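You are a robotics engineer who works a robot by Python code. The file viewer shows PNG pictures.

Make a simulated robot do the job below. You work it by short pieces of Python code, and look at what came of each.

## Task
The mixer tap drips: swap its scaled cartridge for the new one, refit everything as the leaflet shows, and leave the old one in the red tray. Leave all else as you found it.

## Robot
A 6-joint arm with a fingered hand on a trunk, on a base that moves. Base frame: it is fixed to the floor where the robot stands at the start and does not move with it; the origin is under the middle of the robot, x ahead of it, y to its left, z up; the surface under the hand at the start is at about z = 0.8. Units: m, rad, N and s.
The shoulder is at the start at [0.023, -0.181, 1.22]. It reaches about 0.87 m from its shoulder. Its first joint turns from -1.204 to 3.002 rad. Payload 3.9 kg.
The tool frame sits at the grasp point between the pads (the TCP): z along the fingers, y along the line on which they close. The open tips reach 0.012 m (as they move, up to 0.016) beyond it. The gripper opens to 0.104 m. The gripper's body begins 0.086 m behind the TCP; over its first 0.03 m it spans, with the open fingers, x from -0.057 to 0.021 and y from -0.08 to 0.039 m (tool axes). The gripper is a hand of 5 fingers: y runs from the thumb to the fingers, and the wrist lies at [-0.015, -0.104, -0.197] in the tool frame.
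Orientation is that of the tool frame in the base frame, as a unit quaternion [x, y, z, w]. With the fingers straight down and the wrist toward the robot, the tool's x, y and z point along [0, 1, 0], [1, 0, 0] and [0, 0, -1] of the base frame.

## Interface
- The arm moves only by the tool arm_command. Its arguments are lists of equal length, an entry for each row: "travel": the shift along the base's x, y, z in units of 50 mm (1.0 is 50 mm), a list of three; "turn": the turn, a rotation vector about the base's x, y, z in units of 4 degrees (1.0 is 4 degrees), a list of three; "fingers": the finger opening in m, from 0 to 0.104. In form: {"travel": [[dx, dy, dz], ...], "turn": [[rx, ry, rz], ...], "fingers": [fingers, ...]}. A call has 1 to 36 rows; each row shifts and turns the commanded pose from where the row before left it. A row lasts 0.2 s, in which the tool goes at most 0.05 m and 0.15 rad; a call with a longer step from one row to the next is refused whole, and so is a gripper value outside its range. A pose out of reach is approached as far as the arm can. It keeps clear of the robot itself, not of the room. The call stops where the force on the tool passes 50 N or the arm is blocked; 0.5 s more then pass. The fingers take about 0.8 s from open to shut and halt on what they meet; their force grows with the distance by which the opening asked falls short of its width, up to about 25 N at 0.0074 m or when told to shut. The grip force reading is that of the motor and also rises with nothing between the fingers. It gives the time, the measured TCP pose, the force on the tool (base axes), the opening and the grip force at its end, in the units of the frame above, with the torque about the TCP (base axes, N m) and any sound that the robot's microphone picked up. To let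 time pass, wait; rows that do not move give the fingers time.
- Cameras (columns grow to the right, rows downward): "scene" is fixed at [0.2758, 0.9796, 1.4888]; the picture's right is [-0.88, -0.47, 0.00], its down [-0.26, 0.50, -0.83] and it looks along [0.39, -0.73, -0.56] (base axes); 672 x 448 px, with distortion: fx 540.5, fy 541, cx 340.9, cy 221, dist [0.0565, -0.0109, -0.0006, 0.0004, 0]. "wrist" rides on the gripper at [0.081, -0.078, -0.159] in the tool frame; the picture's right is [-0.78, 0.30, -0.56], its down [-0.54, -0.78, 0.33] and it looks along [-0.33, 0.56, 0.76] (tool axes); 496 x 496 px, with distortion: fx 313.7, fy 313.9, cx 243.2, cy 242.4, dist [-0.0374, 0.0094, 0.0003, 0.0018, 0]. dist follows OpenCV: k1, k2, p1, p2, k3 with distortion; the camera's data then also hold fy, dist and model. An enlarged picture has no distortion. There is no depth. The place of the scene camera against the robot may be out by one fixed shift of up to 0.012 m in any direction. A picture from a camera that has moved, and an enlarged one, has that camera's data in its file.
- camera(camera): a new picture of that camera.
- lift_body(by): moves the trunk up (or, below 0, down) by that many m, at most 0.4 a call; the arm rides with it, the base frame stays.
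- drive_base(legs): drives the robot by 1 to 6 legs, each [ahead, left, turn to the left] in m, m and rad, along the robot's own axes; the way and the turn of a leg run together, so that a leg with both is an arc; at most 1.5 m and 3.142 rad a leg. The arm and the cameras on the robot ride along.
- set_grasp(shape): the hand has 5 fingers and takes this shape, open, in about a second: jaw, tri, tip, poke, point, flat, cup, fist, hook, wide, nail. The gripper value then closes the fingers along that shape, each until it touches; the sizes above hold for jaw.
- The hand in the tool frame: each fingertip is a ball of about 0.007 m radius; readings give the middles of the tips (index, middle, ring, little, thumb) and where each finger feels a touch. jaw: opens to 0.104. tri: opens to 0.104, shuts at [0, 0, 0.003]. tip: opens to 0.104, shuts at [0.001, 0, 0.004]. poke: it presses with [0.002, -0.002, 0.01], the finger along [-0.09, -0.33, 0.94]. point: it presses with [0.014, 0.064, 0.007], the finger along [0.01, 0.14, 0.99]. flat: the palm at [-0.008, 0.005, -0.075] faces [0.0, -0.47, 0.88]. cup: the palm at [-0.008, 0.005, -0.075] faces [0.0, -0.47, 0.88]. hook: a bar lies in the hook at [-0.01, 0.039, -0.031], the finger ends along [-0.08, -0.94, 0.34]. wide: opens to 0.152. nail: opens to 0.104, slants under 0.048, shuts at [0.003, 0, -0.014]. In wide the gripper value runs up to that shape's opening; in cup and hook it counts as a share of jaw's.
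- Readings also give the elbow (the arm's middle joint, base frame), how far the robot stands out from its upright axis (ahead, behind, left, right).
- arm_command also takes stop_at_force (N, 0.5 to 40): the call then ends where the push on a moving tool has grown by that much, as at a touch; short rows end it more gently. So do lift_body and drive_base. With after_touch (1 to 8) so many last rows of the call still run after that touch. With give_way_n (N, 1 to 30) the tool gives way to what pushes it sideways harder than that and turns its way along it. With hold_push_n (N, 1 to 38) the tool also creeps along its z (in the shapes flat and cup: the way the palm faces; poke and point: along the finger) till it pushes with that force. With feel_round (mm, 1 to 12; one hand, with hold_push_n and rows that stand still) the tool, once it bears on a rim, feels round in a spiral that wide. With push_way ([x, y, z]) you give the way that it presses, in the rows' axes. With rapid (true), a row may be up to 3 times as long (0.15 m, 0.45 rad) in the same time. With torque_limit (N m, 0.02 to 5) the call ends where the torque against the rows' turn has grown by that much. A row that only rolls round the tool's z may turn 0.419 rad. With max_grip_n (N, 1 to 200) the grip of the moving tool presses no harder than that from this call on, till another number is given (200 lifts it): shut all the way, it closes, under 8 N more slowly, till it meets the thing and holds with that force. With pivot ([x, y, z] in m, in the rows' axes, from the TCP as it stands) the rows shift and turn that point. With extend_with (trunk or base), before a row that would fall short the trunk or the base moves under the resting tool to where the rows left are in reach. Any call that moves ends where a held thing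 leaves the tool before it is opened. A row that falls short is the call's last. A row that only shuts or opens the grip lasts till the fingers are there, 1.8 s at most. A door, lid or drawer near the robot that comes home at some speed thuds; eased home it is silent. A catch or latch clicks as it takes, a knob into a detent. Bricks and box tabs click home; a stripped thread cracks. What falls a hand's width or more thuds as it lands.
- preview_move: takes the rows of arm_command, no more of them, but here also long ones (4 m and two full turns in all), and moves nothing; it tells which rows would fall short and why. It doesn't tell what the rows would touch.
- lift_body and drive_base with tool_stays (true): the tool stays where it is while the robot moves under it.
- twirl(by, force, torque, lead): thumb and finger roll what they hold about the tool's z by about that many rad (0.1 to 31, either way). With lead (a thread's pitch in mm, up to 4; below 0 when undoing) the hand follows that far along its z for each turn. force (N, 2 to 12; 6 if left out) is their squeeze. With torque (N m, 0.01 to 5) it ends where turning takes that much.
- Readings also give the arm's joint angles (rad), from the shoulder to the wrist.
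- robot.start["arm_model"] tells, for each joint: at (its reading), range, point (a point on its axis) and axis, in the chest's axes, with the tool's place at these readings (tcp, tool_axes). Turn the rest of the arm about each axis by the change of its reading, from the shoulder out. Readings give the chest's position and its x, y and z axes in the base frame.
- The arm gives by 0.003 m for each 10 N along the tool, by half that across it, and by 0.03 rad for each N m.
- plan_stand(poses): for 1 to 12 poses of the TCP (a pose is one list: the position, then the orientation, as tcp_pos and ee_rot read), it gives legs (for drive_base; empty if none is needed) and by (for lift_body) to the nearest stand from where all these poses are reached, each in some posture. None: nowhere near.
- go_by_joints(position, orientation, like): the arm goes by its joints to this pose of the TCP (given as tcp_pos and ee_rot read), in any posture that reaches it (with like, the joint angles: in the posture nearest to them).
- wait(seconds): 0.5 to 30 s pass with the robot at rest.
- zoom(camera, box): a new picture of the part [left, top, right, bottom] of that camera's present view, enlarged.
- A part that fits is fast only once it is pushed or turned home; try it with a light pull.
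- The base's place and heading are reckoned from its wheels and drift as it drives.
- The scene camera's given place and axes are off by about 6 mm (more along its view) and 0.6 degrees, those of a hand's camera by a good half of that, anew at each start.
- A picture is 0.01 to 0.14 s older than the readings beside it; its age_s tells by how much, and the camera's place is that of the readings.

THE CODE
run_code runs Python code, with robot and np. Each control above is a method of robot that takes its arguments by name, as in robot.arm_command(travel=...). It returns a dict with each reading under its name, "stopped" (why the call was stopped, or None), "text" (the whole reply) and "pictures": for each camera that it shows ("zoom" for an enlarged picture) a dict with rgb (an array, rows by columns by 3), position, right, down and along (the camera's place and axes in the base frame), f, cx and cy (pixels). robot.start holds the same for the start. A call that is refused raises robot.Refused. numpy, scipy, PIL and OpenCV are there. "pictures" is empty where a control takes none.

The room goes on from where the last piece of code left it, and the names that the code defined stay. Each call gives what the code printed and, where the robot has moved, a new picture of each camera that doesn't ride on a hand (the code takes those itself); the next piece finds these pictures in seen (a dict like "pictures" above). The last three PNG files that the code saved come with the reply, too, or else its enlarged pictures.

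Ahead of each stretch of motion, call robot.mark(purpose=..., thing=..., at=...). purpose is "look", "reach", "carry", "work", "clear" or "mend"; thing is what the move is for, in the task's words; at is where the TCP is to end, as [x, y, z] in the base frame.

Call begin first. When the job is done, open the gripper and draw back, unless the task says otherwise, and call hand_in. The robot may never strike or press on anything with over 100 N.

Request:
begin()

```text
The code runs in /workdir/runs/start0.
clock: 0.0
tcp_pos: [0.5249, -0.4837, 1.0654]
ee_rot: [0.707, 0.707, 0.0, -0.002]
force: [-0.4, -0.5, 0.4]
ft_torque: [0.01, 0.0, -0.01]
gripper_width: 0.1037
grasp_force: 0.0
shape: jaw
fingertips: [[0.0064, 0.0587, 0.0024], [-0.0113, 0.0593, 0.0039], [-0.0276, 0.0589, 0.0001], [-0.0425, 0.057, -0.0192], [-0.0003, -0.0584, 0.0022]]
joint angles: [-0.377, 2.213, 0.0, 1.716, 1.957, -0.429, 0.283]
elbow: [0.1307, -0.444, 1.3844]
trunk travel left (down, up): [-0.325, 0.132]
robot x, y, heading: [0.0003, -0.0005, 0.005]
stands out: [0.601, 0.284, 0.284, 0.546]
chest position: [-0.0163, -0.0055, 1.2212]
chest axes: [[0.9988, 0.0002, -0.0484], [0.0, 1.0, 0.0039], [0.0484, -0.0039, 0.9988]]
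at 0 s; pictures: scene
```

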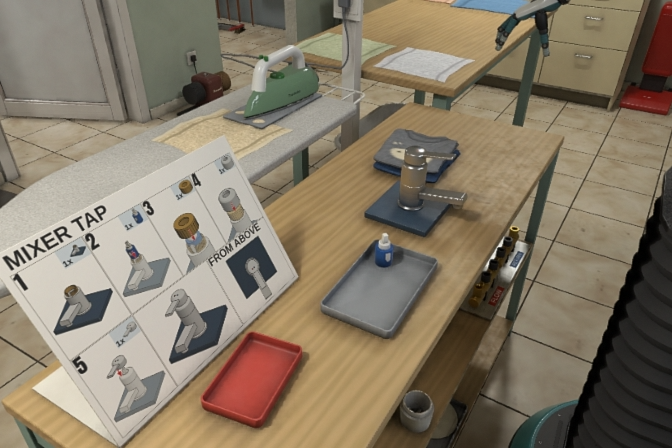

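```python
from PIL import Image
import cv2, json
print({k:v for k,v in robot.start.items() if k not in('pictures','text')})
def save(p,name):
    Image.fromarray(p['rgb']).save(name)
z=robot.zoom(camera='scene',box=[0,130,310,448]); save(z['pictures']['zoom'],'a.png')
print({k:v for k,v in z['pictures']['zoom'].items() if k!='rgb'}, z['pictures']['zoom']['rgb'].shape)
z=robot.zoom(camera='scene',box=[355,130,475,245]); save(z['pictures']['zoom'],'b.png')
w=robot.camera(camera='wrist'); save(w['pictures']['wrist'],'c.png')
print({k:v for k,v in w['pictures']['wrist'].items() if k!='rgb'})
```

```text
{'stopped': None, 'clock': 0.0, 'tcp_pos': [0.5249, -0.4837, 1.0654], 'ee_rot': [0.707, 0.707, 0.0, -0.002], 'force': [-0.4, -0.5, 0.4], 'ft_torque': [0.01, 0.0, -0.01], 'gripper_width': 0.1037, 'grasp_force': 0.0, 'shape': 'jaw', 'fingertips': [[0.0064, 0.0587, 0.0024], [-0.0113, 0.0593, 0.0039], [-0.0276, 0.0589, 0.0001], [-0.0425, 0.057, -0.0192], [-0.0003, -0.0584, 0.0022]], 'joint angles': [-0.377, 2.213, 0.0, 1.716, 1.957, -0.429, 0.283], 'elbow': [0.1307, -0.444, 1.3844], 'trunk travel left (down, up)': [-0.325, 0.132], 'robot x, y, heading': [0.0003, -0.0005, 0.005], 'stands out': [0.601, 0.284, 0.284, 0.546], 'chest position': [-0.0163, -0.0055, 1.2212], 'chest axes': [[0.9988, 0.0002, -0.0484], [0.0, 1.0, 0.0039], [0.0484, -0.0039, 0.9988]], 'arm_model': {'at': [-0.37734, 2.21308, 0.0, 1.71566, 1.95686, -0.429, 0.28362], 'range': [[-1.15192, 2.96706], [-0.40143, 2.56563], [0.0, 0.0], [0.03491, 2.51327], [-2.86234, 2.86234], [-2.00713, 2.00713], [-3.00197, 3.00197]], 'point': [[0.0387, -0.1068, 0.0015], [0.0386, -0.1765, 0.0017], [0.0605, -0.2558, 0.0573], [0.1392, -0.4409, 0.1762], [0.2359, -0.4534, 0.148], [0.4323, -0.4892, 0.0679], [0.4675, -0.4895, 0.0256]], 'axis':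 [[-0.0002, -1.0, 0.0039], [-0.9301, 0.0016, 0.3674], [0.0, 0.0, 0.0], [0.2943, 0.6019, 0.7424], [0.8885, 0.1137, -0.4445], [0.2153, -0.9589, 0.185], [0.6395, -0.0047, -0.7688]], 'slides': [False, False, False, False, False, False, False], 'tcp': [0.5461, -0.4754, -0.1242], 'tool_axes': [[-0.0002, 1.0, -0.0063], [0.9988, 0.0005, 0.0481], [0.0481, -0.0063, -0.9988]]}}
{'position': array([0.2758, 0.9796, 1.4888]), 'right': array([-0.8836, -0.4683,  0.    ]), 'down': array([-0.2627,  0.4956, -0.8279]), 'along': array([ 0.3877, -0.7315, -0.5609]), 'f': 767.4, 'cx': 482.5, 'cy': 128.7, 'age_s': 0.025} (448, 672, 3)
{'position': array([ 0.4458, -0.4022,  1.2248]), 'right': array([ 0.2986, -0.7763,  0.5551]), 'down': array([-0.7764, -0.5358, -0.3317]), 'along': array([ 0.5549, -0.3319, -0.7628]), 'f': 313.7, 'cx': 243.2, 'cy': 242.4, 'fy': 313.9, 'dist': array([-0.0374,  0.0094,  0.0003,  0.0018,  0.    ]), 'model': 'radial', 'age_s': 0.029}
at 0 s; pictures: a.png, b.png, c.png
```

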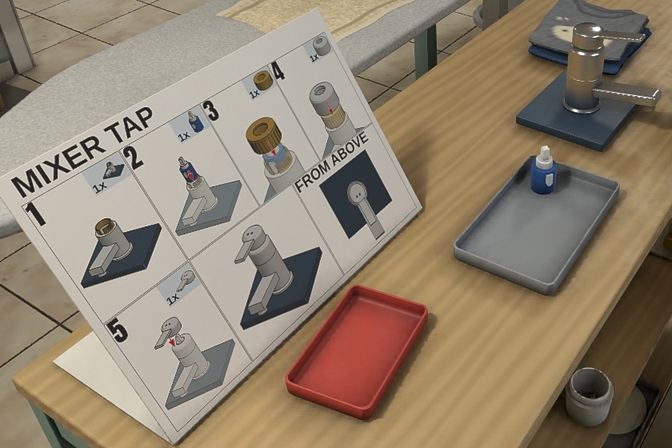

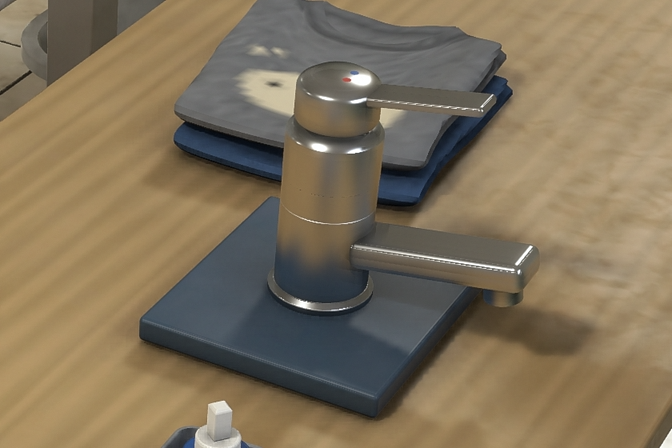

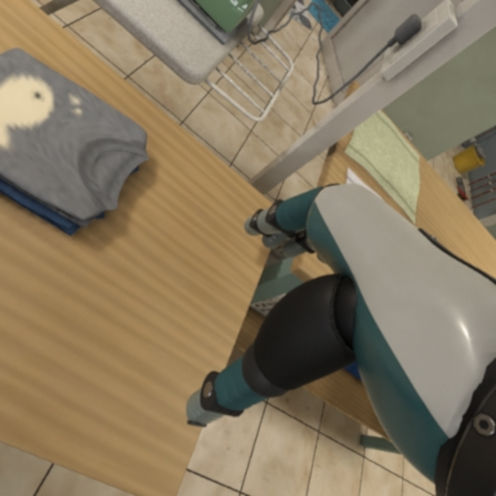

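```python
z=robot.zoom(camera='scene',box=[5,225,175,345]); save(z['pictures']['zoom'],'a.png')
z=robot.zoom(camera='scene',box=[150,140,305,305]); save(z['pictures']['zoom'],'b.png')
z=robot.zoom(camera='scene',box=[70,280,250,440]); save(z['pictures']['zoom'],'c.png')
```

```text
at 0 s; pictures: a.png, b.png, c.png
```

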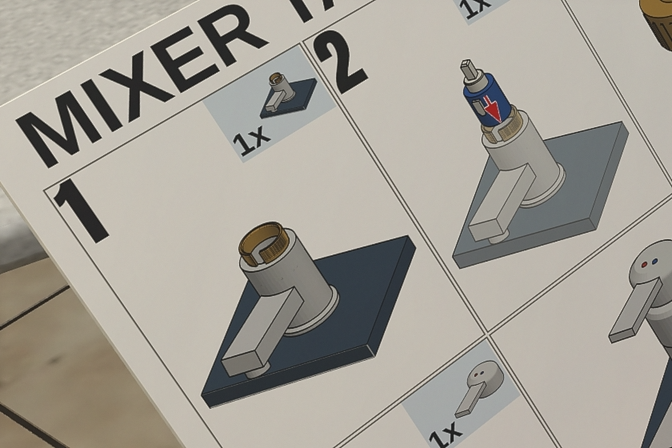

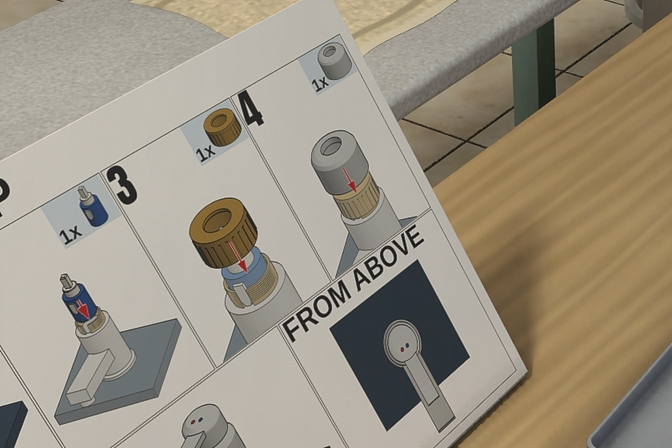

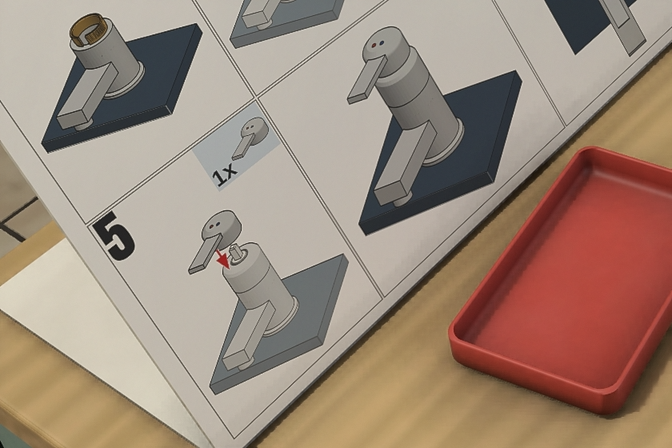

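```python
z=robot.zoom(camera='scene',box=[105,230,170,300]); save(z['pictures']['zoom'],'a.png')
z=robot.zoom(camera='scene',box=[160,200,225,280]); save(z['pictures']['zoom'],'b.png')
z=robot.zoom(camera='scene',box=[355,225,415,275]); save(z['pictures']['zoom'],'c.png')
print({k:v for k,v in z['pictures']['zoom'].items() if k!='rgb'})
```

```text
{'position': array([0.2758, 0.9796, 1.4888]), 'right': array([-0.8836, -0.4683,  0.    ]), 'down': array([-0.2627,  0.4956, -0.8279]), 'along': array([ 0.3877, -0.7315, -0.5609]), 'f': 4849.4, 'cx': -59.5, 'cy': -35.7, 'age_s': 0.025}
at 0 s; pictures: a.png, b.png, c.png
```

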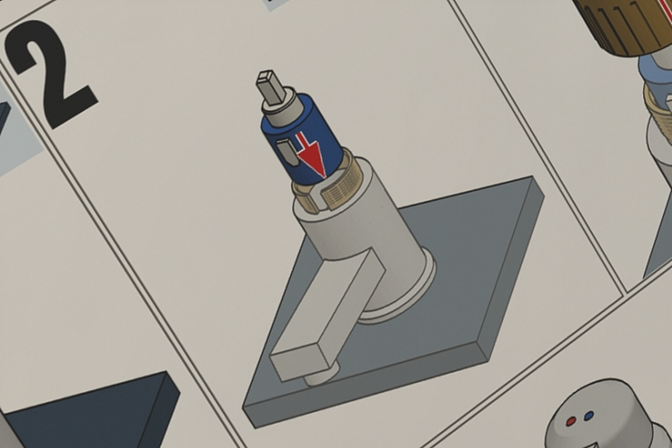

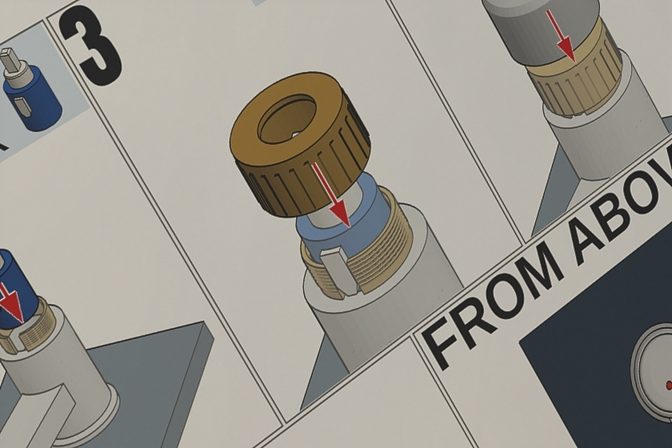

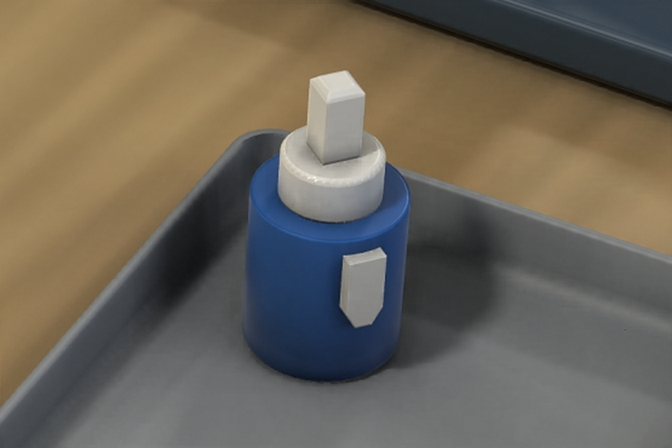

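```python
from scipy.spatial.transform import Rotation as Rot
def ray(p,u,v):
    if 'dist' in p and p.get('dist') is not None:
        K=np.array([[p['f'],0,p['cx']],[0,p.get('fy',p['f']),p['cy']],[0,0,1.]])
        x,y=cv2.undistortPoints(np.array([[[u,v]]],float),K,np.array(p['dist'],float))[0,0]
    else:
        x,y=(u-p['cx'])/p['f'],(v-p['cy'])/p['f']
    d=np.array(p['along'])+x*np.array(p['right'])+y*np.array(p['down'])
    return np.array(p['position']),d/np.linalg.norm(d)
def onz(p,u,v,z):
    o,d=ray(p,u,v); return o+d*(z-o[2])/d[2]
def proj(p,X):
    X=np.atleast_2d(np.array(X,float))-np.array(p['position'])
    c=np.stack([X@p['right'],X@p['down'],X@p['along']],1)
    x,y=c[:,0]/c[:,2],c[:,1]/c[:,2]
    if 'dist' in p and p.get('dist') is not None:
        k1,k2,p1,p2,k3=p['dist']; r2=x*x+y*y; s=1+k1*r2+k2*r2*r2+k3*r2**3
        x,y=x*s+2*p1*x*y+p2*(r2+2*x*x), y*s+p1*(r2+2*y*y)+2*p2*x*y
    return np.stack([p['f']*x+p['cx'],p.get('fy',p['f'])*y+p['cy']],1)
def zoom(cam,box,name=None):
    p=robot.zoom(camera=cam,box=[int(b) for b in box])['pictures']['zoom']
    if name: save(p,name)
    return p
Z1=zoom('scene',[355,135,475,240],'a.png')
Z2=zoom('scene',[385,138,470,215],'b.png')
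Z3=zoom('scene',[190,230,450,435],'c.png')
ZC=z['pictures']['zoom']
S0=robot.start['pictures']['scene']
for n,(u,v) in dict(tap=(411,203),cart=(383,263),g1=(321,310),g2=(390,336),g3=(437,263),r1=(202,405),r2=(258,427),r3=(302,352),r4=(250,337),t1=(563,136),t2=(365,447),t3=(2,402),t4=(405,102)).items():
    print(n,onz(S0,u,v,0.8).round(3))
```

```text
tap [ 0.64  -0.065  0.8  ]
cart [0.605 0.176 0.8  ]
g1 [0.648 0.354 0.8  ]
g2 [0.511 0.354 0.8  ]
g3 [0.508 0.124 0.8  ]
r1 [0.706 0.615 0.8  ]
r2 [0.609 0.607 0.8  ]
r3 [0.627 0.456 0.8  ]
r4 [0.724 0.469 0.8  ]
t1 [ 0.386 -0.612  0.8  ]
t2 [0.459 0.563 0.8  ]
t3 [0.974 0.746 0.8  ]
t4 [ 0.894 -0.645  0.8  ]
at 0 s; pictures: a.png, b.png, c.png
```

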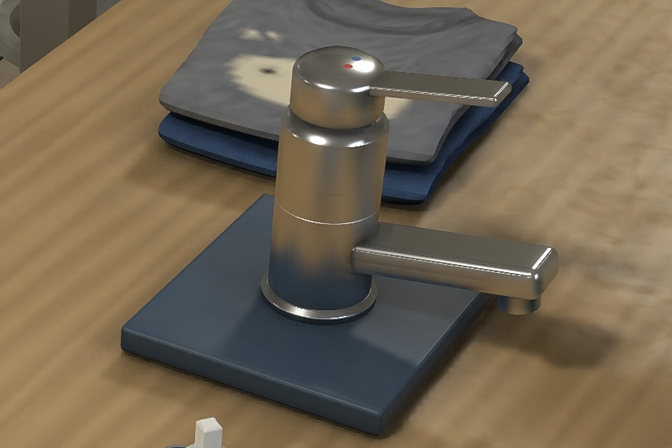

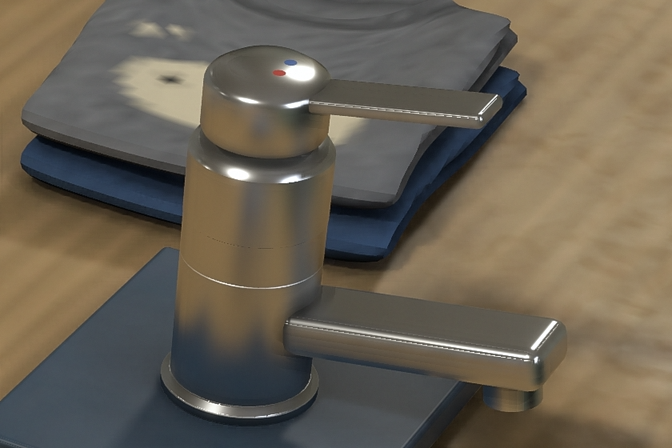

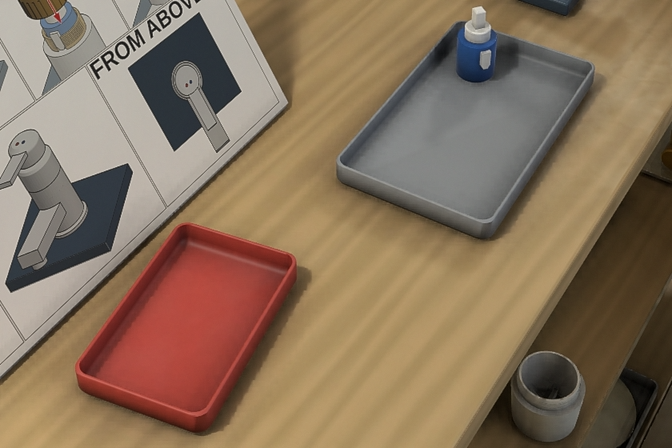

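```python
np.set_printoptions(precision=4,suppress=True,linewidth=160)
A=onz(Z1,121,348,0.8);B=onz(Z1,381,438,0.8)
print(A,B,np.linalg.norm(A-B))
def height(p,u,v,xy):
    o,d=ray(p,u,v); t=((np.array(xy)-o[:2])@d[:2])/(d[:2]@d[:2]); return o+t*d
print(height(Z1,121,327,A[:2]),height(Z1,381,415,B[:2]))
for zz in (0.812,):
    A2=onz(Z1,121,327,zz);B2=onz(Z1,381,415,zz);C2=onz(Z1,263,194,zz)
    print(A2,B2,C2,(B2+C2)/2,np.linalg.norm(A2-C2))
    print('flange',onz(Z1,261,284,zz+.002),onz(Z1,377,287,zz+.002),onz(Z1,319,285.5,zz+.002))
T=onz(Z1,319,285.5,0.814)
for n,(u,v) in dict(seam_l=(181,256),seam_r=(323,259),sh_l=(189,148),sh_r=(335,150),lv_l=(201,122),lv_r=(329,125),top_l=(204,76),top_r=(331,80),top=(268,73)).items():
    print(n,height(Z2,u,v,T[:2]))
# cartridge
for n,(u,v) in dict(l=(243,330),r=(402,335),c=(322,333)).items(): print(n,onz(ZC,u,v,0.803))
Cc=onz(ZC,322.5,333,0.803)
for n,(u,v) in dict(bl=(249,193),br=(410,197),wl=(280,153),wr=(385,156),st=(336,84),sl=(308,90),sr=(365,92)).items(): print(n,height(ZC,u,v,Cc[:2]))
```

```text
[0.7124 0.0401 0.8   ] [0.5596 0.0526 0.8   ] 0.15330577417169539
[0.7127 0.0403 0.8135] [0.5607 0.0529 0.8142]
[0.7136 0.0382 0.812 ] [0.5616 0.05   0.812 ] [ 0.7023 -0.1294  0.812 ] [ 0.632  -0.0397  0.812 ] 0.1679985769399682
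flange [ 0.6632 -0.034   0.814 ] [ 0.6057 -0.0609  0.814 ] [ 0.6344 -0.0474  0.814 ]
seam_l [ 0.6595 -0.038   0.8659]
seam_r [ 0.6074 -0.0561  0.8694]
sh_l [ 0.6595 -0.038   0.9139]
sh_r [ 0.607  -0.0562  0.9175]
lv_l [ 0.6559 -0.0394  0.9253]
lv_r [ 0.6101 -0.0553  0.9279]
top_l [ 0.656  -0.0394  0.9449]
top_r [ 0.611  -0.055   0.9469]
top [ 0.6336 -0.0477  0.9478]
l [0.6199 0.1838 0.803 ]
r [0.5873 0.1686 0.803 ]
c [0.6036 0.1764 0.803 ]
bl [0.6201 0.1835 0.8415]
br [0.5871 0.17   0.8431]
wl [0.6142 0.1808 0.8529]
wr [0.5928 0.1721 0.8538]
st [0.6036 0.1764 0.8723]
sl [0.6092 0.1787 0.8703]
sr [0.5977 0.174  0.8707]
at 0 s; pictures: none, as the robot has not moved
```

```python
from scipy.optimize import least_squares
AM=robot.start['arm_model']
q0=np.array(AM['at']);PT=np.array(AM['point']);AX=np.array(AM['axis']);RG=np.array(AM['range'])
def fk_chest(q):
    R=np.eye(3);t=np.zeros(3);pts=[]
    for i in range(7):
        pts.append(R@PT[i]+t)
        if np.linalg.norm(AX[i])<.5: continue
        Ri=Rot.from_rotvec(AX[i]/np.linalg.norm(AX[i])*(q[i]-q0[i])).as_matrix()
        t=t+R@(PT[i]-Ri@PT[i]);R=R@Ri
    return R@np.array(AM['tcp'])+t, R@np.array(AM['tool_axes']).T, pts
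CH_P=np.array(robot.start['chest position']);CH_R=np.array(robot.start['chest axes']).T
def fk(q,cp,cR):
    p,R,pts=fk_chest(q); return cp+cR@p,cR@R,[cp+cR@x for x in pts]
print(fk(q0,CH_P,CH_R)[:2])
R0=np.array([[0,1,0],[1,0,0],[0,0,-1.]]).T
def Ryaw(deg): return Rot.from_euler('z',deg,degrees=True).as_matrix()@R0
def quat(R): return Rot.from_matrix(R).as_quat()
idx=[0,1,3,4,5,6]
def ik(p,R,cp,cR,qi):
    def f(x):
        q=np.zeros(7);q[idx]=x
        pp,RR,_=fk(q,cp,cR)
        return np.r_[pp-p,0.3*Rot.from_matrix(RR@R.T).as_rotvec()]
    x0=np.clip(qi[idx],RG[idx,0]+1e-3,RG[idx,1]-1e-3)
    s=least_squares(f,x0,bounds=(RG[idx,0],RG[idx,1]))
    q=np.zeros(7);q[idx]=s.x
    return q,np.linalg.norm(s.fun)
for base in [(0,0),(0.05,0.25),(0.08,0.35)]:
    cp=CH_P+np.array([*base,0])
    print('base',base)
    for name,p in dict(tapH=(0.634,-0.047,1.0),tap=(0.634,-0.047,0.88),cart=(0.604,0.176,0.84),tray=(0.58,0.29,0.82),red=(0.665,0.52,0.84)).items():
        q=q0.copy();out=[]
        for yaw in (0,30,60,90,120,150):
            q,e=ik(np.array(p),Ryaw(yaw),cp,CH_R,q); out.append((yaw,round(e,3)))
            if yaw==90: q9=q.copy()
        q=q0.copy()
        for yaw in (0,-30,-60,-90):
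            q,e=ik(np.array(p),Ryaw(yaw),cp,CH_R,q); out.append((yaw,round(e,3)))
        print(name,[y for y,e in out if e<0.002],q9.round(2))
```

```text
(array([ 0.5231, -0.4803,  1.0689]), array([[-0.0005,  0.9999, -0.0003],
       [ 1.    ,  0.0005, -0.0024],
       [-0.0024, -0.0003, -1.    ]]))
base (0, 0)
tapH [] [-0.71  2.57  0.    1.93 -1.69 -0.59  3.  ]
tap [] [-0.93  2.57  0.    1.8  -1.74 -0.67  3.  ]
cart [] [-0.92  2.57  0.    2.11 -1.39 -0.7   2.62]
tray [] [-0.93  2.57  0.    2.24 -1.28 -0.74  2.47]
red [] [-0.85  2.57  0.    2.32 -1.26 -0.82  2.51]
base (0.05, 0.25)
tapH [30, 60] [-1.05  2.57  0.    1.06  0.38  1.23  0.91]
tap [] [-1.06  2.57  0.    1.56 -1.91 -0.56  3.  ]
cart [] [-0.99  2.57  0.    1.82 -1.79 -0.64  3.  ]
tray [] [-0.97  2.57  0.    2.01  0.98  0.63  0.14]
red [] [-0.9   2.57  0.    2.19 -1.32 -0.73  2.55]
base (0.08, 0.35)
tapH [0, 60, 0, -30] [-1.15  2.47  0.    0.79  0.3   1.44  0.88]
tap [30] [-1.15  2.42  0.    1.12  0.31  1.06  0.73]
cart [] [-1.04  2.57  0.    1.75 -1.86 -0.58  3.  ]
tray [] [-1.02  2.57  0.    1.93  0.9   0.6   0.22]
red [] [-0.92  2.57  0.    2.13 -1.37 -0.69  2.59]
at 0 s; pictures: none, as the robot has not moved
```

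```python
rng=np.random.default_rng(0)
def ik_all(p,R,cp,cR,n=25):
    sols=[]
    for k in range(n):
        qi=RG[:,0]+rng.random(7)*(RG[:,1]-RG[:,0])
        q,e=ik(np.array(p),R,cp,cR,qi)
        if e<1e-3 and not any(np.abs(q-s).max()<0.05 for s in sols): sols.append(q)
    return sols
import time
t=time.time()
for yaw in (0,45,90):
    for s in ik_all((0.634,-0.047,0.93),Ryaw(yaw),CH_P,CH_R,12): print(yaw,s.round(2),fk(s,CH_P,CH_R)[2][3].round(2))
print(time.time()-t)
def pose(p,R): return [float(x) for x in p]+[float(x) for x in quat(R)]
for yaw in (0,45,90):
    r=robot.plan_stand(poses=[pose((0.634,-0.047,0.88),Ryaw(yaw)),pose((0.634,-0.047,1.0),Ryaw(yaw))]); print(yaw,r['text'])
    r=robot.plan_stand(poses=[pose((0.634,-0.047,0.88),Ryaw(yaw)),pose((0.634,-0.047,1.0),Ryaw(yaw)),pose((0.604,0.176,0.83),Ryaw(yaw)),pose((0.58,0.3,0.82),Ryaw(yaw)),pose((0.665,0.52,0.83),Ryaw(yaw))]); print(yaw,r['text'])
```

```text
45 [ 0.88  0.01  0.    1.11 -2.69  1.47  2.41] [ 0.29 -0.19  1.02]
45 [ 0.87 -0.24  0.    1.26  0.21 -1.57 -0.6 ] [ 0.28 -0.1   1.02]
90 [ 1.28  0.03  0.    0.27 -2.49  1.54  1.51] [ 0.34 -0.19  1.14]
90 [ 1.21 -0.13  0.    0.65  0.59 -1.7  -1.33] [ 0.34 -0.14  1.12]
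4.005737066268921
0 legs: [[0.0, 0.0, 0.262]]
by: 0.0
0 legs: [[0.0, 0.375, 0.0], [0.0, 0.0, 0.262]]
by: -0.1
45 legs: [[0.075, 0.0, 0.0]]
by: 0.0
45 legs: [[0.0, 0.375, 0.0], [0.0, 0.0, 0.262]]
by: -0.2
90 legs: [[0.075, 0.0, 0.0], [0.0, 0.0, 0.262]]
by: 0.0
90 legs: [[0.075, 0.3, 0.0], [0.0, 0.0, 0.262]]
by: -0.1
at 0 s; pictures: scene
```

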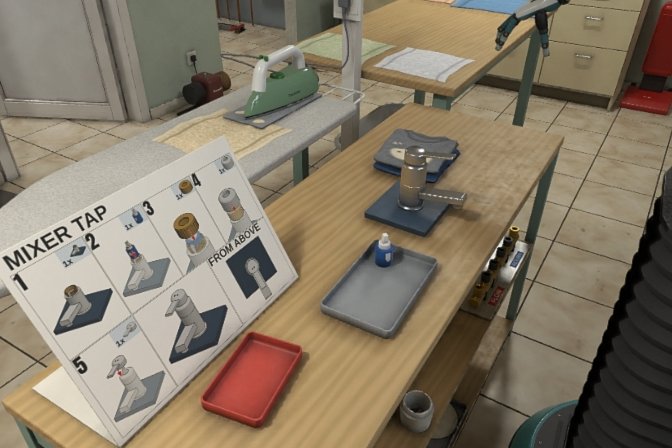

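```python
AXn=np.array([a/np.linalg.norm(a) if np.linalg.norm(a)>.5 else a for a in AX])
TCP0=np.array(AM['tcp']);TA0=np.array(AM['tool_axes']).T
def rod(a,t):
    K=np.array([[0,-a[2],a[1]],[a[2],0,-a[0]],[-a[1],a[0],0]]);return np.eye(3)+np.sin(t)*K+(1-np.cos(t))*K@K
def fkJ(q):
    R=np.eye(3);t=np.zeros(3);P=[];A=[]
    for i in idx:
        P.append(R@PT[i]+t);A.append(R@AXn[i])
        Ri=rod(AXn[i],q[i]-q0[i]); t=t+R@(PT[i]-Ri@PT[i]);R=R@Ri
    p=R@TCP0+t;P=np.array(P);A=np.array(A)
    return p,R@TA0,np.vstack([np.cross(A,p-P).T,A.T]),P
def logR(R):
    v=np.array([R[2,1]-R[1,2],R[0,2]-R[2,0],R[1,0]-R[0,1]])/2;s=np.linalg.norm(v);c=(np.trace(R)-1)/2
    return v*(np.arctan2(s,c)/s if s>1e-9 else 1)
def ik2(p,R,qi,it=40):
    q=qi.copy()
    for k in range(it):
        pp,RR,J,_=fkJ(q); e=np.r_[p-pp,0.3*logR(R@RR.T)];J[3:]*=0.3
        n=np.linalg.norm(e)
        if n<1e-4: break
        dq=J.T@np.linalg.solve(J@J.T+(1e-5+0.02*n*n)*np.eye(6),e); m=np.abs(dq).max()
        if m>0.4:dq*=0.4/m
        q[idx]=np.clip(q[idx]+dq,RG[idx,0]+.03,RG[idx,1]-.03)
    return q,n
def yawrange(p,cp,cR,seed,yaws=range(-90,181,15)):
    ok=[]
    for y in yaws:
        q,e=ik2(cR.T@(np.array(p)-cp),cR.T@Ryaw(y),seed,25)
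        if e<1e-3: ok.append(y)
    return ok
def rs(ok): return '   .    ' if not ok else '%4d,%-3d'%(min(ok),max(ok))
t=time.time()
for z in (0.88,1.0):
  print('z',z,'elbow up; y=',np.arange(-0.7,0.11,0.1).round(1))
  for x in (0.35,0.45,0.55,0.65):
    print(x,' '.join(rs(yawrange((x,y,z),CH_P,CH_R,q0)) for y in np.arange(-0.7,0.11,0.1)))
print(time.time()-t)
```

```text
z 0.88 elbow up; y= [-0.7 -0.6 -0.5 -0.4 -0.3 -0.2 -0.1 -0.   0.1]
0.35  -90,30   -90,75   -90,90   -75,105  -30,105    0,105    .        .        .    
0.45  -75,-45  -90,-15  -90,75   -60,90   -30,75     .        .        .        .    
0.55    .        .      -60,0    -30,30     .        .        .        .        .    
0.65    .        .        .        .        .        .        .        .        .    
z 1.0 elbow up; y= [-0.7 -0.6 -0.5 -0.4 -0.3 -0.2 -0.1 -0.   0.1]
0.35   30,30    60,60    90,90   -90,105   90,105   90,90     .        .        .    
0.45  -90,-15  -90,15   -90,30   -75,45   -30,30    15,75     .        .        .    
0.55    .      -75,-15  -60,0    -30,0      0,75     .        .        .        .    
0.65    .        .        .       15,15     .        .        .        .        .    
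22.809937000274658
at 0 s; pictures: none, as the robot has not moved
```

```python
def yawspan(p,cp,cR,seeds,step=15):
    pc=cR.T@(np.array(p)-cp);best=None
    for seed,y0 in seeds:
        q,e=ik2(pc,cR.T@Ryaw(y0),seed,40)
        if e>1e-3: continue
        lo=hi=y0
        for sg in (1,-1):
            qq=q.copy();y=y0
            while abs(y-y0)<200:
                qn,e=ik2(pc,cR.T@Ryaw(y+sg*step),qq,12)
                if e>1e-3 or np.abs(qn-qq).max()>1.2:break
                qq=qn;y+=sg*step
            if sg>0:hi=y
            else:lo=y
        if best is None or hi-lo>best[1]-best[0]:best=(lo,hi)
        break
    return best
t=time.time()
qd1=np.array([0.87,-0.24,0,1.26,0.21,-1.57,-0.6]);qd2=np.array([0.88,0.01,0,1.11,-2.69,1.47,2.41])
qu2=np.array([-1.0,2.4,0,1.12,0.31,1.06,0.73])
ys=np.arange(-0.6,0.21,0.1)
for nm,seeds in dict(up=[(q0,0),(q0,30)],up2=[(qu2,30),(qu2,60)],down=[(qd1,45),(qd1,75)]).items():
 for z in (0.9,1.0,1.1):
  print(nm,'z',z,'y=',ys.round(1))
  for x in (0.45,0.55,0.65):
    print(x,' '.join(rs(yawspan((x,y,z),CH_P,CH_R,seeds)) for y in ys))
print(time.time()-t)
```

```text
up z 0.9 y= [-0.6 -0.5 -0.4 -0.3 -0.2 -0.1 -0.   0.1  0.2]
0.45    .     -105,15   -75,15   -30,15     .        .        .        .        .    
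0.55    .      -60,15    15,45     0,0      .        .        .        .        .    
0.65    .        .        .        .        .        .        .        .        .    
up z 1.0 y= [-0.6 -0.5 -0.4 -0.3 -0.2 -0.1 -0.   0.1  0.2]
0.45    .       30,30    30,45   -30,30    15,75     .        .        .        .    
0.55    .        0,0    -30,0      0,75     .        .        .        .        .    
0.65    .        .        .        .        .        .        .        .        .    
up z 1.1 y= [-0.6 -0.5 -0.4 -0.3 -0.2 -0.1 -0.   0.1  0.2]
0.45    0,15    30,45   -60,60   -30,30     .        .        .        .        .    
0.55    .      -60,0    -30,0      .        .        .        .        .        .    
0.65    .        .        .        .        .        .        .        .        .    
up2 z 0.9 y= [-0.6 -0.5 -0.4 -0.3 -0.2 -0.1 -0.   0.1  0.2]
0.45    .        0,60    15,90    45,120    .        .        .        .        .    
0.55    .        .       15,45    45,60     .        .        .        .        .    
0.65    .        .        .        .        .        .        .        .        .    
up2 z 1.0 y= [-0.6 -0.5 -0.4 -0.3 -0.2 -0.1 -0.   0.1  0.2]
0.45    0,45    30,90    15,150   30,120   15,75     .        .        .        .    
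0.55    .        0,45     0,75     0,75     .        .        .        .        .    
0.65    .        .        .        .        .        .        .        .        .    
up2 z 1.1 y= [-0.6 -0.5 -0.4 -0.3 -0.2 -0.1 -0.   0.1  0.2]
0.45    0,45    15,105   15,150   30,120   30,75     .        .        .        .    
0.55    .        0,45     0,75    15,75     .        .        .        .        .    
0.65    .        .       15,30     .        .        .        .        .        .    
down z 0.9 y= [-0.6 -0.5 -0.4 -0.3 -0.2 -0.1 -0.   0.1  0.2]
0.45 -150,45   -90,75   -75,90   -75,90   -30,75    45,45     .        .        .    
0.55    .     -120,45  -120,90  -105,75   -90,75    15,75    75,90     .        .    
0.65    .        .        .      -90,60   -90,75   -30,75    30,75     .        .    
down z 1.0 y= [-0.6 -0.5 -0.4 -0.3 -0.2 -0.1 -0.   0.1  0.2]
0.45   15,60    30,60    30,75     0,75     .        .        .        .        .    
0.55    .     -135,60   -75,60   -75,60   -75,45    15,45     .        .        .    
0.65    .        .      -90,45   -90,60   -90,75   -15,90    45,75     .        .    
down z 1.1 y= [-0.6 -0.5 -0.4 -0.3 -0.2 -0.1 -0.   0.1  0.2]
0.45    .       30,45   -60,60    15,60     .        .        .        .        .    
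0.55    .      -90,45   -30,45     .        .        .        .        .        .    
0.65    .        .      -90,45   -90,60   -90,75   -15,75    45,75    75,75     .    
11.566810846328735
at 0 s; pictures: none, as the robot has not moved
```

```python
for n,(u,v) in dict(g_fl=(336,158),g_fr=(494,224),g_br=(597,63),g_bl=(462,17),r1=(75,366),r2=(206,424),r3=(299,254),r4=(180,221)).items(): print(n,onz(Z3,u,v,0.817))
print('leaflet',onz(S0,299,278,0.8),onz(S0,120,447,0.8))
print('shirt',onz(S0,373,168,0.8),onz(S0,441,182,0.8),onz(S0,460,150,0.8))
def chest(bx,by,h,dz=0):
    Rz=Rot.from_euler('z',h,degrees=True).as_matrix()
    return np.array([bx,by,dz])+Rz@CH_P,Rz@CH_R
t=time.time()
for dz in (0,-0.1):
 for h in (0,15,30):
  for bx,by in [(0.0,0.3),(0.08,0.3),(0.0,0.38),(0.08,0.38),(0.08,0.22)]:
    cp,cR=chest(bx,by,h,dz)
    sd=[(qd1,h+20),(qd1,h+50),(qd1,h+75)]
    print(dz,h,bx,by,' | '.join(rs(yawspan(p,cp,cR,sd)) for p in [(0.634,-0.047,1.0),(0.634,-0.047,0.88),(0.604,0.176,0.85),(0.58,0.29,0.82),(0.66,0.5,0.85)]))
print(time.time()-t)
```

```text
g_fl [0.651  0.3519 0.817 ]
g_fr [0.5063 0.3594 0.817 ]
g_br [0.5036 0.1306 0.817 ]
g_bl [0.6423 0.1232 0.817 ]
r1 [0.7053 0.6145 0.817 ]
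r2 [0.6004 0.6103 0.817 ]
r3 [0.6233 0.4563 0.817 ]
r4 [0.7223 0.4703 0.817 ]
leaflet [0.7312 0.2961 0.8   ] [0.7611 0.7202 0.8   ]
shirt [ 0.794  -0.1799  0.8   ] [ 0.6101 -0.1931  0.8   ] [ 0.6229 -0.3883  0.8   ]
0 0 0.0 0.3 -100,65  | -100,50  |  -40,95  |   50,95  |    .    
0 0 0.08 0.3  -70,65  | -115,95  |    5,80  |   75,105 |    .    
0 0 0.0 0.38 -100,35  |  -85,35  | -100,95  |    5,110 |    .    
0 0 0.08 0.38  -85,65  | -130,65  | -100,80  |   20,95  |    .    
0 0 0.08 0.22  -70,65  | -100,80  |   50,95  |    .     |    .    
0 15 0.0 0.3  -85,80  | -115,80  | -100,110 | -115,140 |   35,50 
0 15 0.08 0.3   50,80  |  -85,95  |  -85,95  |   20,95  |   75,105
0 15 0.0 0.38 -115,65  | -115,50  | -100,110 | -100,110 |    5,80 
0 15 0.08 0.38   50,80  |   35,95  |  -85,110 |  -85,95  |   50,125
0 15 0.08 0.22  -25,80  |  -70,95  |  -10,95  |   50,110 |    .    
0 30 0.0 0.3   80,80  |   65,95  |  -70,110 |  -70,125 |  -40,80 
0 30 0.08 0.3    .     |  105,120 |  -55,65  |  -70,125 |    5,125
0 30 0.0 0.38    .     |   50,65  |  -70,110 |  -70,125 |  -55,95 
0 30 0.08 0.38  105,105 |   90,105 |  105,135 |  -70,125 |  -85,125
0 30 0.08 0.22    .     |  105,120 |  -55,125 |  -10,110 |   35,110
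-0.1 0 0.0 0.3 -100,65  | -100,65  |  -10,95  |   50,110 |    .    
-0.1 0 0.08 0.3    5,35  |  -85,65  |    5,50  |    .     |    .    
-0.1 0 0.0 0.38 -100,35  | -100,35  | -100,80  |   20,95  |    .    
-0.1 0 0.08 0.38  -55,35  | -100,65  |  -85,65  |   35,50  |    .    
-0.1 0 0.08 0.22    .     |  -85,65  |   50,50  |    .     |    .    
-0.1 15 0.0 0.3  -40,50  |  -85,80  |  -70,80  |  -10,95  |   50,65 
-0.1 15 0.08 0.3   50,65  |   50,80  |  -55,80  |   20,65  |   90,105
-0.1 15 0.0 0.38  -85,50  | -115,65  |  -70,80  |  -70,95  |   20,80 
-0.1 15 0.08 0.38   50,65  |   50,80  |  -40,95  |  -40,80  |   50,125
-0.1 15 0.08 0.22    5,65  |  -25,95  |    5,65  |   65,80  |    .    
-0.1 30 0.0 0.3   80,80  |   80,95  |  -25,110 |  -55,110 |  -40,95 
-0.1 30 0.08 0.3    .     |    .     |  105,120 |  -55,110 |   20,125
-0.1 30 0.0 0.38    .     |    .     |   80,110 |  -40,110 |  -70,110
-0.1 30 0.08 0.38  105,120 |  105,105 |    .     |   90,120 |  -55,95 
-0.1 30 0.08 0.22    .     |    .     |  -25,110 |    5,95  |   50,110
8.110400676727295
at 0 s; pictures: none, as the robot has not moved
```

```python
def track(path,cp,cR,seed):
    q=seed.copy();out=[]
    for p,y in path:
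        q,e=ik2(cR.T@(np.array(p)-cp),cR.T@Ryaw(y),q,60)
        _,_,J,P=fkJ(q);J[3:]*=0.3
        out.append((q.copy(),e,np.linalg.svd(J)[1][-1],cp+cR@P[2]))
    return out
for st in [(0.0,0.32,15),(0.02,0.33,13),(-0.02,0.32,17),(0.03,0.35,10)]:
    cp,cR=chest(*st);print(st)
    path=[((0.634,-0.047,1.0),y) for y in (45,60,75)]+[((0.634,-0.047,0.89),y) for y in (75,60,30,0,-30,-60)]+[((0.604,0.176,0.85),y) for y in (0,30,60)]+[((0.58,0.29,0.82),60),((0.66,0.5,0.85),50),((0.65,0.5,0.9),50)]
    for (p,y),(q,e,s,el) in zip(path,track(path,cp,cR,qd1)): print('  ',p,y,q.round(2),round(e,4),round(s,3),el.round(2))
```

```text
(0.0, 0.32, 15)
   (0.634, -0.047, 1.0) 45 [ 0.74  0.92  0.    1.33  1.21 -1.59 -0.63] 0.0 0.064 [ 0.28 -0.06  1.08]
   (0.634, -0.047, 1.0) 60 [ 0.91  0.85  0.    1.12  1.2  -1.76 -0.96] 0.0 0.056 [ 0.31 -0.04  1.1 ]
   (0.634, -0.047, 1.0) 75 [ 1.12  0.76  0.    0.83  1.06 -1.92 -1.32] 0.0 0.036 [ 0.35 -0.01  1.13]
   (0.634, -0.047, 0.89) 75 [ 1.07  0.71  0.    0.56  1.   -1.71 -1.55] 0.0 0.017 [0.35 0.   1.12]
   (0.634, -0.047, 0.89) 60 [ 0.77  0.79  0.    0.99  1.18 -1.57 -1.12] 0.0 0.052 [ 0.3  -0.03  1.07]
   (0.634, -0.047, 0.89) 30 [ 0.46  0.87  0.    1.38  1.07 -1.26 -0.41] 0.0 0.075 [ 0.24 -0.07  1.04]
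   (0.634, -0.047, 0.89) 0 [ 0.35  0.8   0.    1.55  0.64 -1.24  0.25] 0.0 0.086 [ 0.23 -0.05  1.01]
   (0.634, -0.047, 0.89) -30 [ 0.43  0.62  0.    1.53  0.18 -1.43  0.71] 0.0 0.101 [ 0.24 -0.    0.98]
   (0.634, -0.047, 0.89) -60 [ 0.59  0.46  0.    1.34 -0.18 -1.63  1.08] 0.0 0.108 [0.28 0.05 0.98]
   (0.604, 0.176, 0.85) 0 [ 0.4   0.13  0.    1.71 -0.04 -1.43  0.25] 0.0 0.132 [0.22 0.15 0.92]
   (0.604, 0.176, 0.85) 30 [ 0.41  0.3   0.    1.71  0.45 -1.43 -0.19] 0.0 0.126 [0.23 0.09 0.94]
   (0.604, 0.176, 0.85) 60 [ 0.52  0.4   0.    1.55  0.84 -1.54 -0.69] 0.0 0.116 [0.26 0.07 0.96]
   (0.58, 0.29, 0.82) 60 [ 0.49  0.07  0.    1.58  0.51 -1.54 -0.69] 0.0 0.141 [0.24 0.17 0.94]
   (0.66, 0.5, 0.85) 50 [ 0.99 -0.3   0.    0.71  0.08 -1.08 -0.44] 0.0001 0.06 [0.31 0.32 1.06]
   (0.65, 0.5, 0.9) 50 [ 0.97 -0.33  0.    0.92  0.05 -1.26 -0.41] 0.0 0.083 [0.3  0.32 1.05]
(0.02, 0.33, 13)
   (0.634, -0.047, 1.0) 45 [ 0.7   0.93  0.    1.38  1.24 -1.59 -0.61] 0.0 0.065 [ 0.28 -0.07  1.08]
   (0.634, -0.047, 1.0) 60 [ 0.86  0.86  0.    1.19  1.24 -1.77 -0.93] 0.0 0.06 [ 0.31 -0.05  1.09]
   (0.634, -0.047, 1.0) 75 [ 1.06  0.77  0.    0.94  1.13 -1.94 -1.27] 0.0 0.045 [ 0.35 -0.02  1.12]
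   (0.634, -0.047, 0.89) 75 [ 0.95  0.72  0.    0.75  1.08 -1.74 -1.47] 0.0001 0.033 [ 0.34 -0.01  1.09]
   (0.634, -0.047, 0.89) 60 [ 0.72  0.79  0.    1.07  1.21 -1.58 -1.1 ] 0.0 0.057 [ 0.3  -0.03  1.06]
   (0.634, -0.047, 0.89) 30 [ 0.42  0.88  0.    1.44  1.09 -1.26 -0.41] 0.0 0.076 [ 0.24 -0.07  1.03]
   (0.634, -0.047, 0.89) 0 [ 0.32  0.81  0.    1.6   0.66 -1.24  0.25] 0.0 0.086 [ 0.23 -0.05  1.01]
   (0.634, -0.047, 0.89) -30 [ 0.4   0.62  0.    1.58  0.19 -1.45  0.71] 0.0 0.101 [ 0.24 -0.    0.98]
   (0.634, -0.047, 0.89) -60 [ 0.55  0.45  0.    1.41 -0.18 -1.65  1.07] 0.0 0.111 [0.28 0.06 0.97]
   (0.604, 0.176, 0.85) 0 [ 0.36  0.1   0.    1.77 -0.04 -1.45  0.22] 0.0 0.129 [0.22 0.16 0.92]
   (0.604, 0.176, 0.85) 30 [ 0.38  0.28  0.    1.77  0.45 -1.46 -0.2 ] 0.0 0.122 [0.23 0.1  0.93]
   (0.604, 0.176, 0.85) 60 [ 0.48  0.39  0.    1.62  0.84 -1.57 -0.69] 0.0 0.119 [0.26 0.07 0.96]
   (0.58, 0.29, 0.82) 60 [ 0.45  0.04  0.    1.64  0.5  -1.57 -0.7 ] 0.0 0.138 [0.24 0.18 0.93]
   (0.66, 0.5, 0.85) 50 [ 0.9  -0.35  0.    0.87  0.04 -1.16 -0.45] 0.0 0.078 [0.31 0.32 1.04]
   (0.65, 0.5, 0.9) 50 [ 0.89 -0.37  0.    1.04  0.01 -1.32 -0.43] 0.0053 0.097 [0.3  0.33 1.04]
(-0.02, 0.32, 17)
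   (0.634, -0.047, 1.0) 45 [ 0.79  0.91  0.    1.23  1.18 -1.59 -0.68] 0.0001 0.059 [ 0.28 -0.05  1.09]
   (0.634, -0.047, 1.0) 60 [ 0.99  0.84  0.    0.99  1.13 -1.76 -1.02] 0.0 0.047 [ 0.31 -0.03  1.11]
   (0.634, -0.047, 1.0) 75 [ 1.31  0.74  0.    0.53  0.89 -1.86 -1.47] 0.0 0.014 [0.35 0.01 1.17]
   (0.634, -0.047, 0.89) 75 [ 1.4   0.68  0.    0.06  0.76 -1.59 -1.8 ] 0.0226 0.025 [0.36 0.03 1.19]
   (0.634, -0.047, 0.89) 60 [ 1.63  0.72  0.    0.06  0.67 -1.31 -1.66] 0.1859 0.024 [0.36 0.02 1.25]
   (0.634, -0.047, 0.89) 30 [ 2.    0.8   0.    0.06  0.36 -1.05 -1.22] 0.4152 0.019 [ 0.32 -0.02  1.33]
   (0.634, -0.047, 0.89) 0 [ 1.99  0.73  0.    0.06  0.09 -0.86 -0.54] 0.4409 0.014 [0.33 0.   1.34]
   (0.634, -0.047, 0.89) -30 [ 1.73  0.54  0.    0.06 -0.29 -0.8   0.42] 0.3394 0.007 [0.37 0.07 1.28]
   (0.634, -0.047, 0.89) -60 [ 1.48  0.42  0.    0.06 -0.55 -1.04  1.2 ] 0.1933 0.002 [0.38 0.11 1.21]
   (0.604, 0.176, 0.85) 0 [ 1.85  0.22  0.    0.06 -0.06 -0.85  0.07] 0.4639 0.012 [0.37 0.17 1.32]
   (0.604, 0.176, 0.85) 30 [ 2.03  0.41  0.    0.06  0.33 -1.02 -0.86] 0.5397 0.02 [0.35 0.1  1.37]
   (0.604, 0.176, 0.85) 60 [ 1.98  0.44  0.    0.06  0.52 -1.2  -1.45] 0.4946 0.023 [0.35 0.1  1.35]
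   (0.58, 0.29, 0.82) 60 [ 1.97  0.2   0.    0.06  0.59 -1.1  -1.31] 0.5471 0.024 [0.36 0.18 1.36]
   (0.66, 0.5, 0.85) 50 [ 1.6  -0.23  0.    0.06  0.38 -0.62 -0.61] 0.2688 0.02 [0.34 0.32 1.24]
   (0.65, 0.5, 0.9) 50 [ 1.81 -0.24  0.    0.06  0.42 -0.72 -0.61] 0.3713 0.021 [0.33 0.32 1.31]
(0.03, 0.35, 10)
   (0.634, -0.047, 1.0) 45 [ 0.78  0.86  0.    1.33  1.19 -1.65 -0.68] 0.0 0.067 [ 0.29 -0.04  1.08]
   (0.634, -0.047, 1.0) 60 [ 0.94  0.8   0.    1.12  1.18 -1.81 -1.  ] 0.0 0.058 [ 0.32 -0.02  1.1 ]
   (0.634, -0.047, 1.0) 75 [ 1.14  0.72  0.    0.83  1.04 -1.96 -1.35] 0.0 0.038 [0.35 0.   1.13]
   (0.634, -0.047, 0.89) 75 [ 1.08  0.66  0.    0.58  0.97 -1.74 -1.58] 0.0 0.019 [0.36 0.02 1.11]
   (0.634, -0.047, 0.89) 60 [ 0.8   0.74  0.    0.99  1.15 -1.62 -1.17] 0.0 0.053 [ 0.31 -0.01  1.06]
   (0.634, -0.047, 0.89) 30 [ 0.49  0.82  0.    1.39  1.07 -1.31 -0.48] 0.0 0.078 [ 0.25 -0.04  1.03]
   (0.634, -0.047, 0.89) 0 [ 0.38  0.76  0.    1.57  0.65 -1.26  0.17] 0.0 0.091 [ 0.23 -0.03  1.  ]
   (0.634, -0.047, 0.89) -30 [ 0.44  0.58  0.    1.56  0.18 -1.43  0.64] 0.0 0.105 [0.25 0.02 0.98]
   (0.634, -0.047, 0.89) -60 [ 0.58  0.42  0.    1.39 -0.19 -1.62  1.02] 0.0 0.113 [0.28 0.07 0.97]
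   (0.604, 0.176, 0.85) 0 [ 0.37  0.08  0.    1.77 -0.03 -1.45  0.17] 0.0 0.129 [0.22 0.17 0.92]
   (0.604, 0.176, 0.85) 30 [ 0.39  0.26  0.    1.77  0.46 -1.47 -0.25] 0.0 0.123 [0.23 0.11 0.93]
   (0.604, 0.176, 0.85) 60 [ 0.5   0.36  0.    1.61  0.84 -1.6  -0.73] 0.0 0.12 [0.26 0.09 0.95]
   (0.58, 0.29, 0.82) 60 [ 0.45  0.02  0.    1.65  0.5  -1.6  -0.74] 0.0 0.137 [0.24 0.19 0.93]
   (0.66, 0.5, 0.85) 50 [ 0.86 -0.37  0.    0.94  0.03 -1.2  -0.5 ] 0.0071 0.086 [0.3  0.34 1.03]
   (0.65, 0.5, 0.9) 50 [ 0.86 -0.37  0.    1.1  -0.   -1.36 -0.48] 0.0337 0.103 [0.3  0.34 1.03]
at 0 s; pictures: none, as the robot has not moved
```

```python
ST=(0.015,0.325,14)
cp,cR=chest(*ST)
goal=np.array([0.634,-0.047,1.05])
qg,e=ik2(cR.T@(goal-cp),cR.T@Ryaw(60),qd1,80);print(qg,e)
pg,Rg,_=fk(qg,CH_P,CH_R);print(pg)
for s in np.linspace(0,1,11):
    p,R,pts=fk(q0+(qg-q0)*s,CH_P,CH_R);print(round(s,1),p.round(3),R[:,2].round(2),pts[3].round(2),pts[5].round(2))
```

```text
[ 0.9716  0.8667  0.      1.1888  1.2227 -1.8591 -0.8784] 9.602581296725947e-05
[ 0.5105 -0.5108  1.05  ]
0.0 [ 0.523 -0.48   1.069] [-0. -0. -1.] [ 0.13 -0.45  1.39] [ 0.42 -0.49  1.27]
0.1 [ 0.508 -0.528  1.095] [ 0.03 -0.06 -1.  ] [ 0.1  -0.47  1.37] [ 0.4  -0.53  1.29]
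0.2 [ 0.488 -0.569  1.109] [ 0.05 -0.09 -0.99] [ 0.07 -0.49  1.33] [ 0.38 -0.57  1.3 ]
0.3 [ 0.469 -0.601  1.112] [ 0.05 -0.11 -0.99] [ 0.05 -0.5   1.3 ] [ 0.36 -0.6   1.3 ]
0.4 [ 0.454 -0.622  1.104] [ 0.05 -0.12 -0.99] [ 0.05 -0.51  1.26] [ 0.34 -0.62  1.3 ]
0.5 [ 0.445 -0.632  1.089] [ 0.04 -0.1  -0.99] [ 0.05 -0.51  1.22] [ 0.34 -0.64  1.28]
0.6 [ 0.444 -0.629  1.072] [ 0.03 -0.08 -1.  ] [ 0.07 -0.51  1.18] [ 0.34 -0.65  1.27]
0.7 [ 0.452 -0.614  1.055] [ 0.01 -0.06 -1.  ] [ 0.1  -0.5   1.15] [ 0.36 -0.65  1.25]
0.8 [ 0.468 -0.588  1.044] [ 0.01 -0.03 -1.  ] [ 0.13 -0.48  1.13] [ 0.38 -0.64  1.24]
0.9 [ 0.488 -0.553  1.042] [-0.   -0.01 -1.  ] [ 0.17 -0.46  1.12] [ 0.41 -0.62  1.24]
1.0 [ 0.511 -0.511  1.05 ] [-0. -0. -1.] [ 0.21 -0.43  1.12] [ 0.45 -0.6   1.25]
at 0 s; pictures: none, as the robot has not moved
```

```python
def show(r,keys=('stopped','clock','tcp_pos','ee_rot','force','ft_torque','gripper_width','grasp_force')):
    print(r['text'])
LAST={}
def note(r):
    global LAST
    LAST=r; return r
robot.mark(purpose='reach',thing='lever of the mixer tap',at=[0.634,-0.047,1.05])
r=note(robot.go_by_joints(position=[float(x) for x in pg],orientation=[float(x) for x in quat(Rg)],like=[float(x) for x in qg])); show(r)
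if r['stopped'] is None and abs(r['joint angles'][1]-qg[1])<0.4:
    r=note(robot.drive_base(legs=[[0.054,0.322,0.24]])); show(r)
    r=note(robot.set_grasp(shape='tri')); show(r)
    W1=robot.camera(camera='wrist')['pictures']['wrist']; save(W1,'a.png')
```

```text
clock: 4.3
tcp_pos: [0.5107, -0.5109, 1.0493]
ee_rot: [0.377, 0.926, -0.001, -0.001]
force: [-0.3, -0.3, 0.6]
ft_torque: [0.01, 0.0, 0.01]
gripper_width: 0.1036
grasp_force: 0.1
shape: jaw
fingertips: [[0.0064, 0.0587, 0.0024], [-0.0113, 0.0593, 0.0039], [-0.0276, 0.0589, 0.0001], [-0.0425, 0.057, -0.0192], [-0.0003, -0.0584, 0.0022]]
joint angles: [0.967, 0.873, 0.0, 1.222, 1.232, -1.866, -0.848]
elbow: [0.2103, -0.4351, 1.112]
trunk travel left (down, up): [-0.325, 0.132]
robot x, y, heading: [0.0003, -0.0005, 0.005]
stands out: [0.592, 0.284, 0.284, 0.646]
chest position: [-0.0162, -0.0046, 1.2174]
chest axes: [[0.9987, 0.0002, -0.0503], [0.0, 1.0, 0.0041], [0.0503, -0.0041, 0.9987]]
clock: 6.9
tcp_pos: [0.6358, -0.0404, 1.0503]
ee_rot: [0.261, 0.965, -0.001, -0.001]
force: [-0.1, 0.1, -0.6]
ft_torque: [-0.02, -0.01, 0.01]
gripper_width: 0.1036
grasp_force: 0.1
shape: jaw
fingertips: [[0.0064, 0.0587, 0.0024], [-0.0113, 0.0593, 0.0039], [-0.0276, 0.0589, 0.0001], [-0.0425, 0.057, -0.0192], [-0.0003, -0.0584, 0.0022]]
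joint angles: [0.965, 0.874, 0.0, 1.227, 1.234, -1.866, -0.845]
elbow: [0.3278, -0.0381, 1.1111]
trunk travel left (down, up): [-0.323, 0.134]
robot x, y, heading: [0.0181, 0.332, 0.244]
stands out: [0.592, 0.305, 0.284, 0.644]
chest position: [0.0038, 0.3229, 1.2184]
chest axes: [[0.9693, 0.2407, -0.0505], [-0.2409, 0.9706, 0.0033], [0.0498, 0.009, 0.9987]]
clock: 7.8
tcp_pos: [0.6345, -0.0405, 1.0512]
ee_rot: [0.262, 0.965, 0.0, -0.001]
force: [0.7, 0.1, 0.4]
ft_torque: [0.01, 0.0, 0.0]
gripper_width: 0.1022
grasp_force: 0.0
shape: tri
fingertips: [[0.0091, 0.0573, 0.0027], [-0.0088, 0.0593, 0.0046], [-0.0249, -0.0062, -0.0521], [-0.0369, -0.0094, -0.0567], [-0.0003, -0.0584, 0.0022]]
joint angles: [0.967, 0.873, 0.0, 1.225, 1.234, -1.866, -0.845]
elbow: [0.3278, -0.0381, 1.1111]
trunk travel left (down, up): [-0.323, 0.134]
robot x, y, heading: [0.0181, 0.3319, 0.244]
stands out: [0.577, 0.305, 0.284, 0.645]
chest position: [0.0036, 0.3229, 1.2191]
chest axes: [[0.9693, 0.2406, -0.0504], [-0.2407, 0.9706, 0.0042], [0.0499, 0.0081, 0.9987]]
at 8 s; pictures: scene, a.png
```

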